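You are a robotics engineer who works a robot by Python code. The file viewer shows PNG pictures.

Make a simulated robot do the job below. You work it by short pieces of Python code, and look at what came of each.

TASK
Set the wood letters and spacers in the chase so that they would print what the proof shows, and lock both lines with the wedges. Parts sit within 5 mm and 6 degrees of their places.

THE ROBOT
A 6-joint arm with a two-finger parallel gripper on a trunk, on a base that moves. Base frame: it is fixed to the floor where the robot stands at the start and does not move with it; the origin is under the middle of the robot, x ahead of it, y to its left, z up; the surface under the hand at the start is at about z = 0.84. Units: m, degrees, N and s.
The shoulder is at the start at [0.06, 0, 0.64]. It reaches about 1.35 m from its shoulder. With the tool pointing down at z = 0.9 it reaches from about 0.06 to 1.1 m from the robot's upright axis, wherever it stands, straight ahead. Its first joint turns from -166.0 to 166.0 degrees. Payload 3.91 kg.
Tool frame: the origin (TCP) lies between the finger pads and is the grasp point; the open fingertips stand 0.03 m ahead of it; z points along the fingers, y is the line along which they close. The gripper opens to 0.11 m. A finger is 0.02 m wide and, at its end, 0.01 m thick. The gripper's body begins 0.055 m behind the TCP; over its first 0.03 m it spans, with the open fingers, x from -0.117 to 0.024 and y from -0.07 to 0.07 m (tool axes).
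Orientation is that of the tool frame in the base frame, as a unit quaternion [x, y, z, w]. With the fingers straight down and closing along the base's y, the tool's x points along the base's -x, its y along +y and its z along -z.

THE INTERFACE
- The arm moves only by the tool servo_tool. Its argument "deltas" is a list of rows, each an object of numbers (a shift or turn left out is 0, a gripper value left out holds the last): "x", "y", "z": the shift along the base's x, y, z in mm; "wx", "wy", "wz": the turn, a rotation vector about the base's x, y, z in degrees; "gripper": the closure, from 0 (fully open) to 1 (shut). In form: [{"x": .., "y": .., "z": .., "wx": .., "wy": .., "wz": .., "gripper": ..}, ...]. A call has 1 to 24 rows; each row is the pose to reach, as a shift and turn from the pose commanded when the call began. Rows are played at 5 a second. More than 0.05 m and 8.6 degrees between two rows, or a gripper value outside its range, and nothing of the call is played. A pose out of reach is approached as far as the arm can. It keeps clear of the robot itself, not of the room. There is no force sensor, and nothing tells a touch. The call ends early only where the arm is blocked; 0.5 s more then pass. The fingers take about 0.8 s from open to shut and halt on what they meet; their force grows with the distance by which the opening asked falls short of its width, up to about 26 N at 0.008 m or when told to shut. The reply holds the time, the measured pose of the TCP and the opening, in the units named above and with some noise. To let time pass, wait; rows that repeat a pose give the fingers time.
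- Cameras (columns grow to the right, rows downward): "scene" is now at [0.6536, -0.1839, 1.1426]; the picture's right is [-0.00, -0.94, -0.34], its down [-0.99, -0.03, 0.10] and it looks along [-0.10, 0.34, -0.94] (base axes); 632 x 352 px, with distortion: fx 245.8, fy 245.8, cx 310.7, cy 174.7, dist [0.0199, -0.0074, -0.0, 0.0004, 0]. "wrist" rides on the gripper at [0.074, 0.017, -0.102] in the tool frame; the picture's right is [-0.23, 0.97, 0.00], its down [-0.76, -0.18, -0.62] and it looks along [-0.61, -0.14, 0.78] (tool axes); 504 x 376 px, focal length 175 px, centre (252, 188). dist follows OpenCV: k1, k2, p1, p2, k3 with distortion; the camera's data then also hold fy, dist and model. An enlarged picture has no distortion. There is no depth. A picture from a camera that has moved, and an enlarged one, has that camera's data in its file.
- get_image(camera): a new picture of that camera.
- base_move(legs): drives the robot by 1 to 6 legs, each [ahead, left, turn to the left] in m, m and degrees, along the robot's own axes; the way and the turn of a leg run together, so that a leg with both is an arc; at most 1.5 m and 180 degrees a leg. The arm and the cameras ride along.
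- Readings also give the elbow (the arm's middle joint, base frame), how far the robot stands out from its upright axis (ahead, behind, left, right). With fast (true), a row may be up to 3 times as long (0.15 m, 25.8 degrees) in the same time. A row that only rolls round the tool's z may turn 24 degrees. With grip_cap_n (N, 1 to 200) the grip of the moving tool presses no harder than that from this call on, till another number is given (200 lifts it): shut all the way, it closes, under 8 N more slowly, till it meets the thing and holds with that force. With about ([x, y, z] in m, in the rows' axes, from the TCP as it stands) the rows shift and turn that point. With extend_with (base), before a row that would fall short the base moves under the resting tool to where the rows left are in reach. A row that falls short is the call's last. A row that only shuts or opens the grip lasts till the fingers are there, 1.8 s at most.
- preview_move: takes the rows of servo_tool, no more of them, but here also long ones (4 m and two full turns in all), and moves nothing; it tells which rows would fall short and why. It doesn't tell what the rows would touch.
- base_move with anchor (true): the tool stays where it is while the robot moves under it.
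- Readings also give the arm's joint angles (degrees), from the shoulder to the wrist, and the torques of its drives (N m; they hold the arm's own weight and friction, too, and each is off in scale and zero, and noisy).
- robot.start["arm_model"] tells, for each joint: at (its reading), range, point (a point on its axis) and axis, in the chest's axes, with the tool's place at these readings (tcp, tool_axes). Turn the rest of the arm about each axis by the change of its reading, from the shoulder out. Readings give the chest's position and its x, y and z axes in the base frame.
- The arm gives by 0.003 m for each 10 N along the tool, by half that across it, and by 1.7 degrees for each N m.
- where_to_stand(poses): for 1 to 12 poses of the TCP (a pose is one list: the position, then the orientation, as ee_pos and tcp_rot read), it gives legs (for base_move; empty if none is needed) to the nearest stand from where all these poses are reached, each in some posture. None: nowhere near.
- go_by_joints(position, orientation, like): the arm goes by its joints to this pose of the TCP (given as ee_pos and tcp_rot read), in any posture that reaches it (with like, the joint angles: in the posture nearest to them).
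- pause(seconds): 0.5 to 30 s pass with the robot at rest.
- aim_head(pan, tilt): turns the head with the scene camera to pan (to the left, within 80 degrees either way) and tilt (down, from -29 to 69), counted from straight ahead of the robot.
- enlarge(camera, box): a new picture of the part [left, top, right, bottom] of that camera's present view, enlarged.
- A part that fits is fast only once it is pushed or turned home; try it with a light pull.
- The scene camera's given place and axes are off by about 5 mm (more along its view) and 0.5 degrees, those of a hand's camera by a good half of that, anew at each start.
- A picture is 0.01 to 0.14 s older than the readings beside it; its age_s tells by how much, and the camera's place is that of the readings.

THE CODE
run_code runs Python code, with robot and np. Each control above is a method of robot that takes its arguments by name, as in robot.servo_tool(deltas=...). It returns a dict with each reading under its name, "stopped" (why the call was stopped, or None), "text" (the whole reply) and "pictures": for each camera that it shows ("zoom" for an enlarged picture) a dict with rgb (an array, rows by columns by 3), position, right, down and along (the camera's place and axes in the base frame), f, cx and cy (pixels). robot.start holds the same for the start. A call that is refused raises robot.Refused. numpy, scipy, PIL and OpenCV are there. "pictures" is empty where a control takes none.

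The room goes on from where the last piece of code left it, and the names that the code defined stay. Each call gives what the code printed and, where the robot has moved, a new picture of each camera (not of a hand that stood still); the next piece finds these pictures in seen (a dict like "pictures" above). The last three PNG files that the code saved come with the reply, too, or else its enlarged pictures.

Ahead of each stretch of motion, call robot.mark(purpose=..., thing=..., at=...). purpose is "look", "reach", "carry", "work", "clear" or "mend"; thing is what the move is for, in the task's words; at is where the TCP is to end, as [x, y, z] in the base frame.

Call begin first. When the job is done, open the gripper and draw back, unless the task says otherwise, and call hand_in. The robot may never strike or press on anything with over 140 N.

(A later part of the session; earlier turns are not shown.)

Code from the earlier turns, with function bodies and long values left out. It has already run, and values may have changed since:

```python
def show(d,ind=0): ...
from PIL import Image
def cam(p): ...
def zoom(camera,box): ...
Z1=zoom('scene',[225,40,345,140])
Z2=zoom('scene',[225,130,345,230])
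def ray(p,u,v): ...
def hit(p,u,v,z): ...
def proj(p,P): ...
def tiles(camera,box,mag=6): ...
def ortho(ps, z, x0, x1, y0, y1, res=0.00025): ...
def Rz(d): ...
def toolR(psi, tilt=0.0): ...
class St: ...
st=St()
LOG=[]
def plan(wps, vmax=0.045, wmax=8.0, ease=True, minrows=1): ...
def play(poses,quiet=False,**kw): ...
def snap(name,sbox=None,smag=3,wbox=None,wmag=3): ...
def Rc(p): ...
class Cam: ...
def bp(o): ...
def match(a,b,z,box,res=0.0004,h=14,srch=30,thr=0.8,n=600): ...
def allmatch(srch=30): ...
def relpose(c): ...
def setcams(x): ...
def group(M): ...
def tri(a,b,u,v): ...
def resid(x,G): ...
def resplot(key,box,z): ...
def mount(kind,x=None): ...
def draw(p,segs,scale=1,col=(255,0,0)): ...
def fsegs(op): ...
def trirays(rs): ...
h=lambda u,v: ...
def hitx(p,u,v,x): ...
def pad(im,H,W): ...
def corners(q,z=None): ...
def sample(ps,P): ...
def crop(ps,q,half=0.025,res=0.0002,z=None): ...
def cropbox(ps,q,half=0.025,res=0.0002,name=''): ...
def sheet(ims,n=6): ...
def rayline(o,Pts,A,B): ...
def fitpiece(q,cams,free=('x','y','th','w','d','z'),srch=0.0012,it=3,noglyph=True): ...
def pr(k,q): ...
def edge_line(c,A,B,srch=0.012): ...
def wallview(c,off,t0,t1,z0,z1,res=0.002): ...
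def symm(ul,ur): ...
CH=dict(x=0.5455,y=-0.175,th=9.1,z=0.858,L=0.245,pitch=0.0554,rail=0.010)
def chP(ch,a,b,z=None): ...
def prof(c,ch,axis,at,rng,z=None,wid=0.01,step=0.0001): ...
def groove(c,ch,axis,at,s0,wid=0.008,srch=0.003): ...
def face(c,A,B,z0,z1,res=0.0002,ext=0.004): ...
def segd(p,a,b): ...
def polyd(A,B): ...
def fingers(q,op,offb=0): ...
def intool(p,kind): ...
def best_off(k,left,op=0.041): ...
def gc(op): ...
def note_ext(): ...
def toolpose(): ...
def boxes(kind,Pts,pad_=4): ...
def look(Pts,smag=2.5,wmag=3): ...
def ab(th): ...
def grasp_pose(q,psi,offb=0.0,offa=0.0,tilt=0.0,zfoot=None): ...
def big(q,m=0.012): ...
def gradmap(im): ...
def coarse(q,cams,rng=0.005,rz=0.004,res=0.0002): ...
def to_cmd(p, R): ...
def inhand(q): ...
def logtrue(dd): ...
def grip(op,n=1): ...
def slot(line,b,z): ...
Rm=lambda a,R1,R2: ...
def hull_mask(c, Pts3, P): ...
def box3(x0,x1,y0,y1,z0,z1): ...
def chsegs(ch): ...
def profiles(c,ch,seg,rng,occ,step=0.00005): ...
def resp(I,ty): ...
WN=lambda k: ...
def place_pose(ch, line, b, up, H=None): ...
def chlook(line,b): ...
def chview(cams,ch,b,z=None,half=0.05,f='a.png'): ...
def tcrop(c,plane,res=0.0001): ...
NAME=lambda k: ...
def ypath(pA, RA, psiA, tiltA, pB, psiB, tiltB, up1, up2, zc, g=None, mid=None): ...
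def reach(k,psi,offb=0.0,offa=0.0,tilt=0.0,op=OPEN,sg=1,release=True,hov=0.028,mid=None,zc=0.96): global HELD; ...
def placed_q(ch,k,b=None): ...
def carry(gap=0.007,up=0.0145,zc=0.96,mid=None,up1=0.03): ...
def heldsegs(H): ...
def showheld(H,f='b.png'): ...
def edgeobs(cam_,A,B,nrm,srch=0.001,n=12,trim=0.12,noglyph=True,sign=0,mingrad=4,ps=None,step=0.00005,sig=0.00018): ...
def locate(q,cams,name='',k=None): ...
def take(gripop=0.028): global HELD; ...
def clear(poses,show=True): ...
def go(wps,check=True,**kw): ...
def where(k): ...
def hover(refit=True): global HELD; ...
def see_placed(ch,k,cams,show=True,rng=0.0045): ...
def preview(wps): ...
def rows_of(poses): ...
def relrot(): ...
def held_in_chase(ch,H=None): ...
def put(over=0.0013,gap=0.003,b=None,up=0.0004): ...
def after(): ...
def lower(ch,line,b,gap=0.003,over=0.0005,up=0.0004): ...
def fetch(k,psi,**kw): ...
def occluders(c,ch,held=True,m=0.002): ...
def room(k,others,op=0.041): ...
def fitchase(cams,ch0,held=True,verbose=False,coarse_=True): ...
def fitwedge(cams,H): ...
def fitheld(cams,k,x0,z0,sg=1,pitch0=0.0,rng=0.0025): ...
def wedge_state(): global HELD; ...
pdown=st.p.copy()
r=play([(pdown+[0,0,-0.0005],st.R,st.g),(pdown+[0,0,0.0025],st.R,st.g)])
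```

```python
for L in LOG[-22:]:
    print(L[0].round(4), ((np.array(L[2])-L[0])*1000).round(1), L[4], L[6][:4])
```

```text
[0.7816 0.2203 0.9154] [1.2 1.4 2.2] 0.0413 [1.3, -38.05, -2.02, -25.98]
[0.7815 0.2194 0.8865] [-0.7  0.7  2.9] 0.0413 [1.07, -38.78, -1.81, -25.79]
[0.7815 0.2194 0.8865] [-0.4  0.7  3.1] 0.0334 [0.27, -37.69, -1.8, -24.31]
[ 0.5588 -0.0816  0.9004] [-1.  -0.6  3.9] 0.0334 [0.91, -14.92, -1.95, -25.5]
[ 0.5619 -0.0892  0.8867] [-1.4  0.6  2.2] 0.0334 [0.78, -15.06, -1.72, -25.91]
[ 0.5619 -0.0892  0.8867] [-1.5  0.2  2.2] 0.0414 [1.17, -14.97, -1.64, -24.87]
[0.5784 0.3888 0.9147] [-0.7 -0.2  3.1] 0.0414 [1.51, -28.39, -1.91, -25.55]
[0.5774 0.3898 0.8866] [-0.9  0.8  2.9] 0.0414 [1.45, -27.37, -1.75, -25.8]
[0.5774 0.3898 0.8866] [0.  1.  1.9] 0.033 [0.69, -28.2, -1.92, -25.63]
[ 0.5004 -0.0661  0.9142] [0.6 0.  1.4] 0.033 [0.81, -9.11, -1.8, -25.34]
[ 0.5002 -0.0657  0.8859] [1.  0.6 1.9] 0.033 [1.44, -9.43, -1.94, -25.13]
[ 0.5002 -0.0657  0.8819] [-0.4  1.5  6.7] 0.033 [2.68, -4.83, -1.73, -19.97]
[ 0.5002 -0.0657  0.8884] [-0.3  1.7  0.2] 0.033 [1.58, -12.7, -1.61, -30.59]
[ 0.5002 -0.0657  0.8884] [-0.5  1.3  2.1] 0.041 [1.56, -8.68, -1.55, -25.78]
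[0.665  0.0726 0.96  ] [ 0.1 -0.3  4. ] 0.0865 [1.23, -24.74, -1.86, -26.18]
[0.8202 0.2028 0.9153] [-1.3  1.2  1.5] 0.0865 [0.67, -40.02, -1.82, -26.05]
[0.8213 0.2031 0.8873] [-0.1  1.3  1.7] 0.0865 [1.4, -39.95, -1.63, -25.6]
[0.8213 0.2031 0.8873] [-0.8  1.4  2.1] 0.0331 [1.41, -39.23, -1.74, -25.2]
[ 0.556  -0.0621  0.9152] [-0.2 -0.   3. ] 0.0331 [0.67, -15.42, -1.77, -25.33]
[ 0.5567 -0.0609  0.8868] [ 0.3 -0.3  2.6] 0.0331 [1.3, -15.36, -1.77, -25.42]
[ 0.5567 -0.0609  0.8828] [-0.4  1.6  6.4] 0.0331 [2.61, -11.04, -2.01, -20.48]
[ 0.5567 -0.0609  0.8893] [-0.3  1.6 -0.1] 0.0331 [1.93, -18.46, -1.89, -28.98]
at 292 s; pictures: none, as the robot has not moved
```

```python
pc0=chP(CH,0,0,0.8553)
print(pc0, st.psi, st.tilt)
pend=np.array([pc0[0]-0.01, pc0[1]+0.075, 1.06])
robot.mark(purpose='clear', thing='wedge', at=[float(v) for v in pend])
grip(0.041); HELD=None
p1=st.p+np.array([0,0,0.03])
go([(p1,st.R,None,0.08),(pend,toolR(st.psi,0),0.0)])
```

```text
[ 0.54492017 -0.17590573  0.8553    ] -80.9 10
t 293.0 pos [0.556, -0.0599, 0.8931] err mm [-0.7  1.   3.8] rot [-0.07  0.13 -0.01] open 0.0412 J [10.8, -6.8, 0.0, 116.2, 9.8, 74.0, 67.1] tq [1.48, -14.91, -1.84, -25.79, 0.44, 0.04, -0.03] stop None
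  clearance wall 309.5 card 221.3 body z 0.942
t 294.5 pos [0.5341, -0.102, 1.0627] err mm [-0.8 -1.1  2.7] rot [ 0.   -0.   -0.09] open 0.1096 J [12.1, -10.8, 0.0, 101.6, 0.0, 89.1, 68.9] tq [1.36, -11.94, -1.62, -25.52, -0.06, -0.19, 0.0] stop None
at 295 s; pictures: scene, wrist
```

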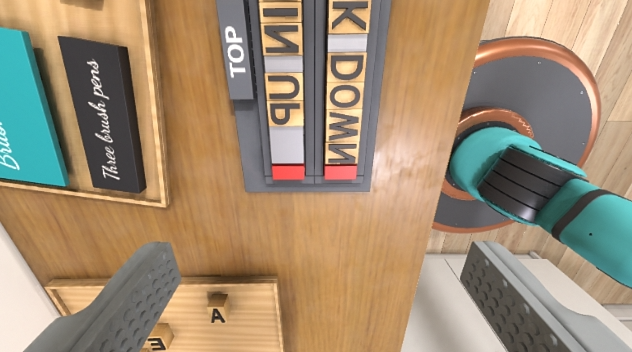

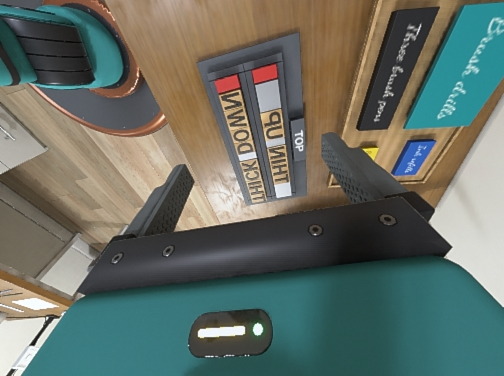

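```python
zw=robot.enlarge(camera='wrist', box=[170,20,350,215])['pictures']['zoom']['rgb']
zs=robot.enlarge(camera='scene', box=[200,0,410,200])['pictures']['zoom']['rgb']
print(zw.shape, zs.shape)
Image.fromarray(np.rot90(zw,1).copy()).resize((zw.shape[0]*2,zw.shape[1]*2),Image.LANCZOS).save('fin_w.png')
Image.fromarray(np.rot90(zs,-1).copy()).resize((zs.shape[0]*2,zs.shape[1]*2),Image.LANCZOS).save('fin_s.png')
Image.fromarray(np.rot90(zw,1)[:,::-1].copy()).resize((zw.shape[0]*2,zw.shape[1]*2),Image.LANCZOS).save('fin_wm.png')
```

```text
(376, 504, 3) (351, 632, 3)
at 295 s; pictures: fin_w.png, fin_s.png, fin_wm.png
```

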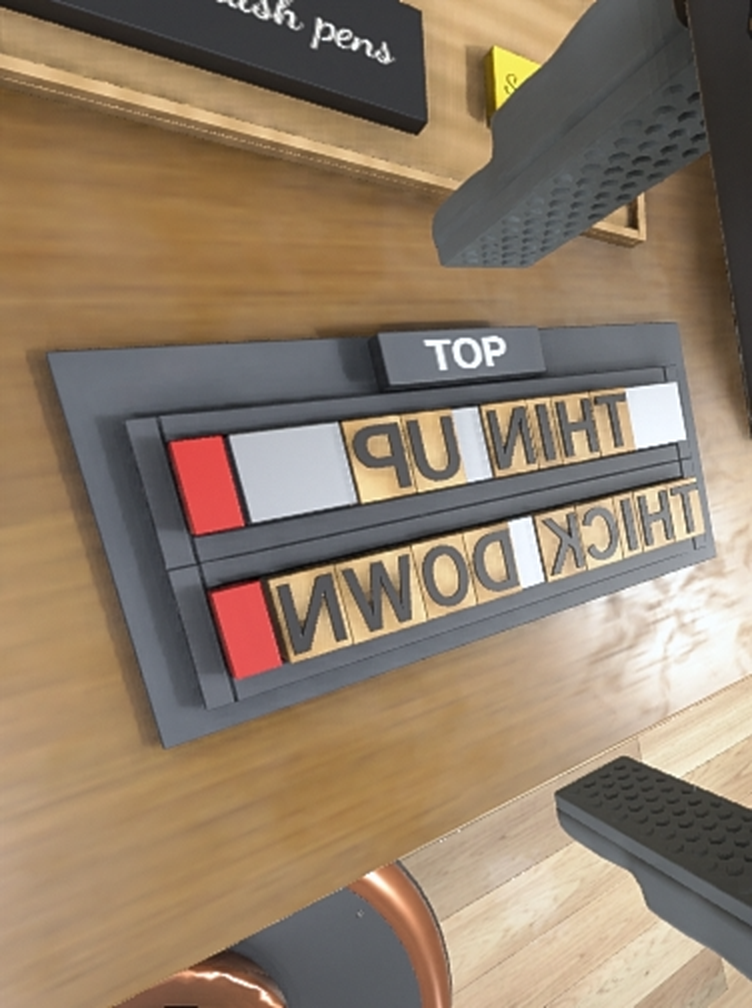

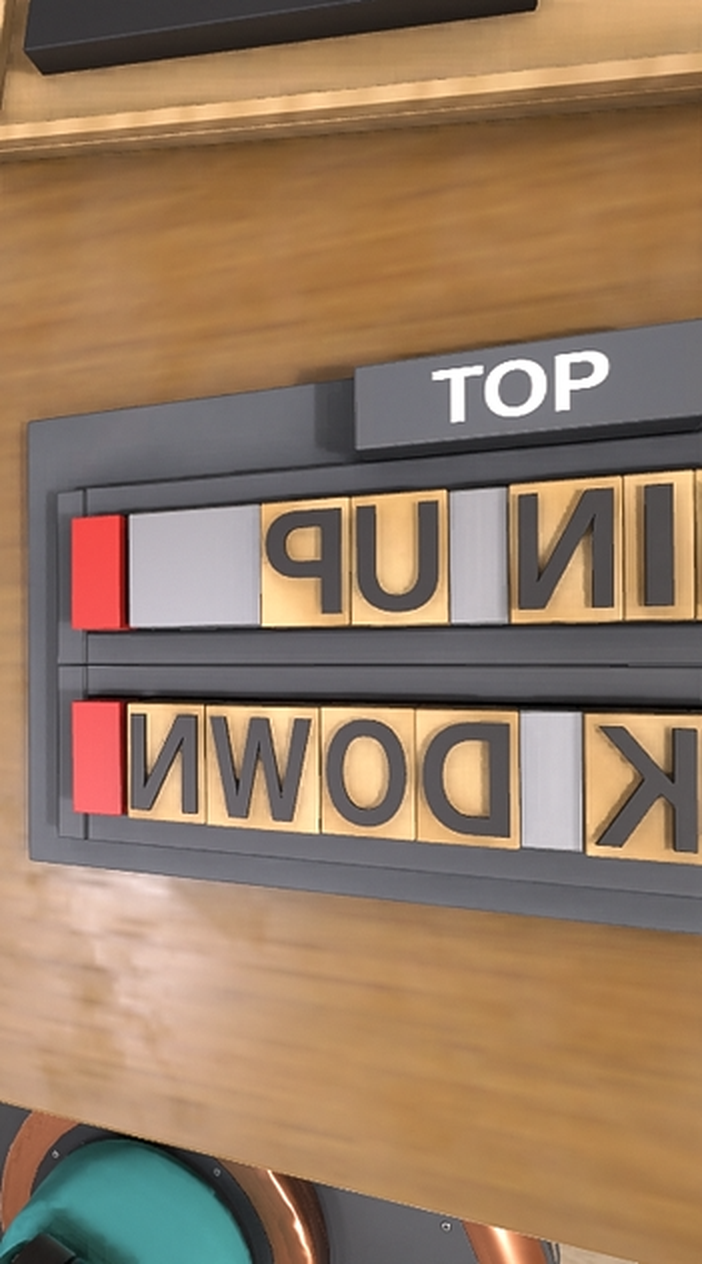

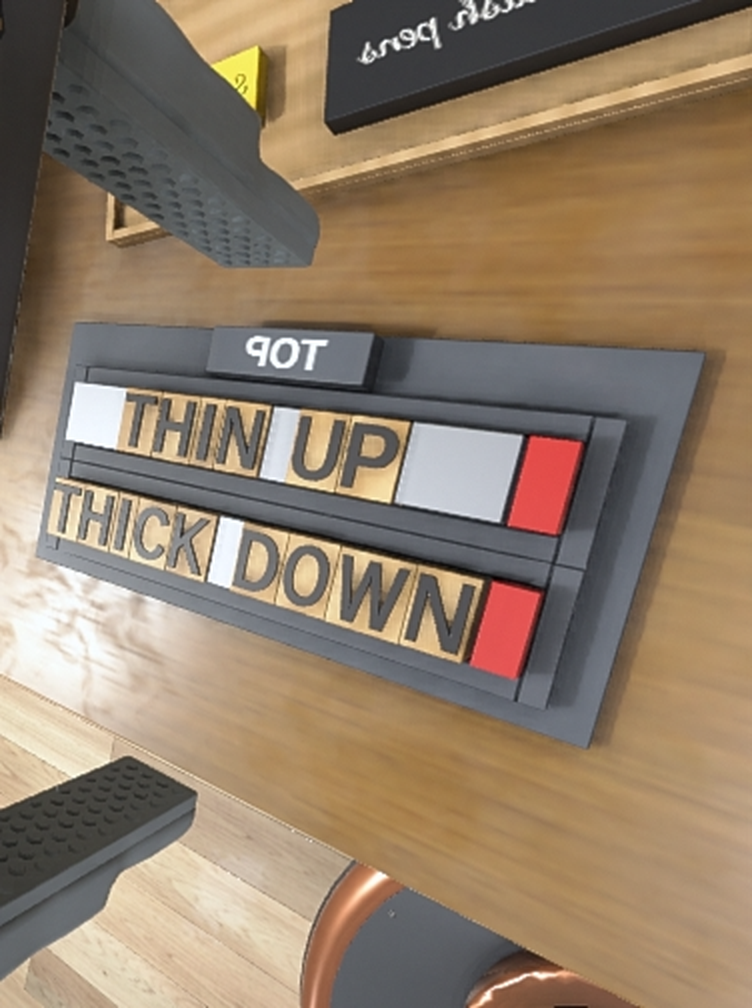

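```python
def rgbof(z):
    if isinstance(z,dict): return z['rgb'] if 'rgb' in z else z['pictures']['zoom']['rgb']
    return z
for n,z in (('Z1',Z1),('Z2',Z2)):
    try: Image.fromarray(rgbof(z)).save(n+'.png')
    except Exception as e: print(n,e)
Image.fromarray(robot.start['pictures']['scene']['rgb']).save('start_scene.png')
```

```text
at 295 s; pictures: Z1.png, Z2.png, start_scene.png
```

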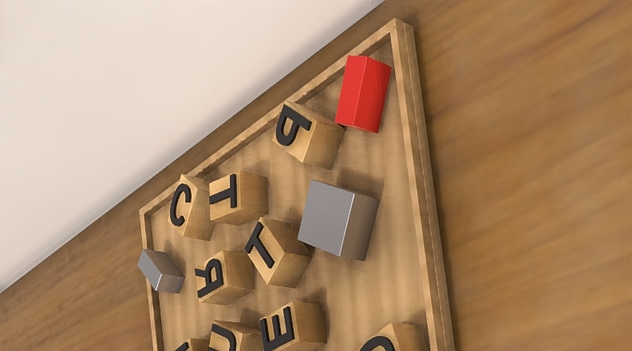

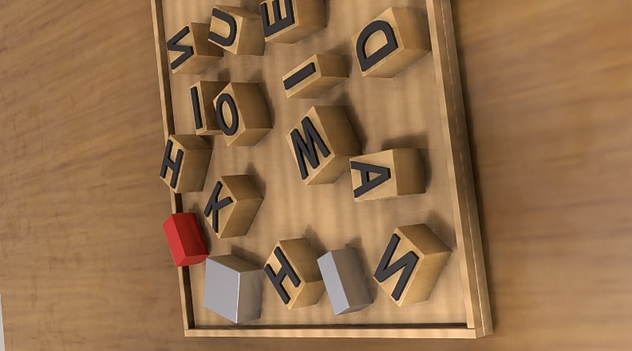

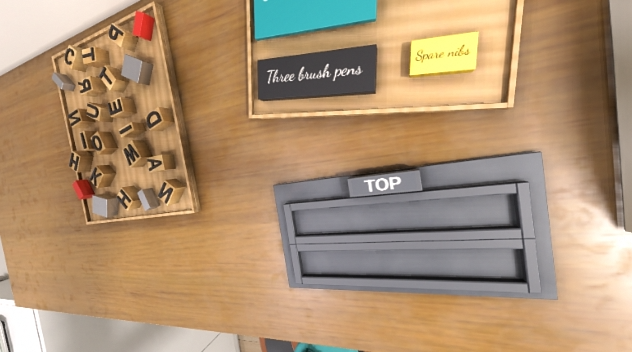

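```python
import glob,os
print(sorted(glob.glob('*.png'),key=os.path.getmtime)[:25])
for n in ('Zw','W4','W5'):
    try:
        z=globals()[n]; Image.fromarray(rgbof(z)).save('chk_'+n+'.png')
    except Exception as e: print(n,e)
```

```text
['d.png', 'c.png', 'a.png', 'b.png', 'fin_w.png', 'fin_s.png', 'fin_wm.png', 'Z1.png', 'Z2.png', 'start_scene.png']
W4 'list' object has no attribute '__array_interface__'
W5 'list' object has no attribute '__array_interface__'
at 295 s; pictures: chk_Zw.png
```

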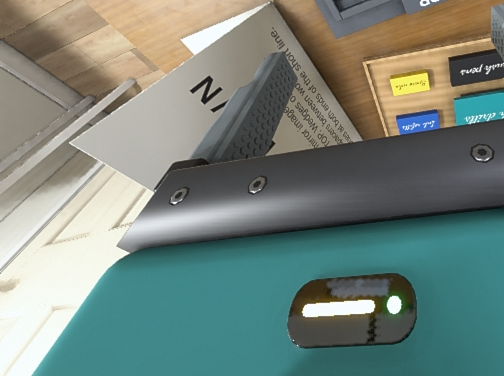

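Request:
hand_in()

```text
Handed in.
```

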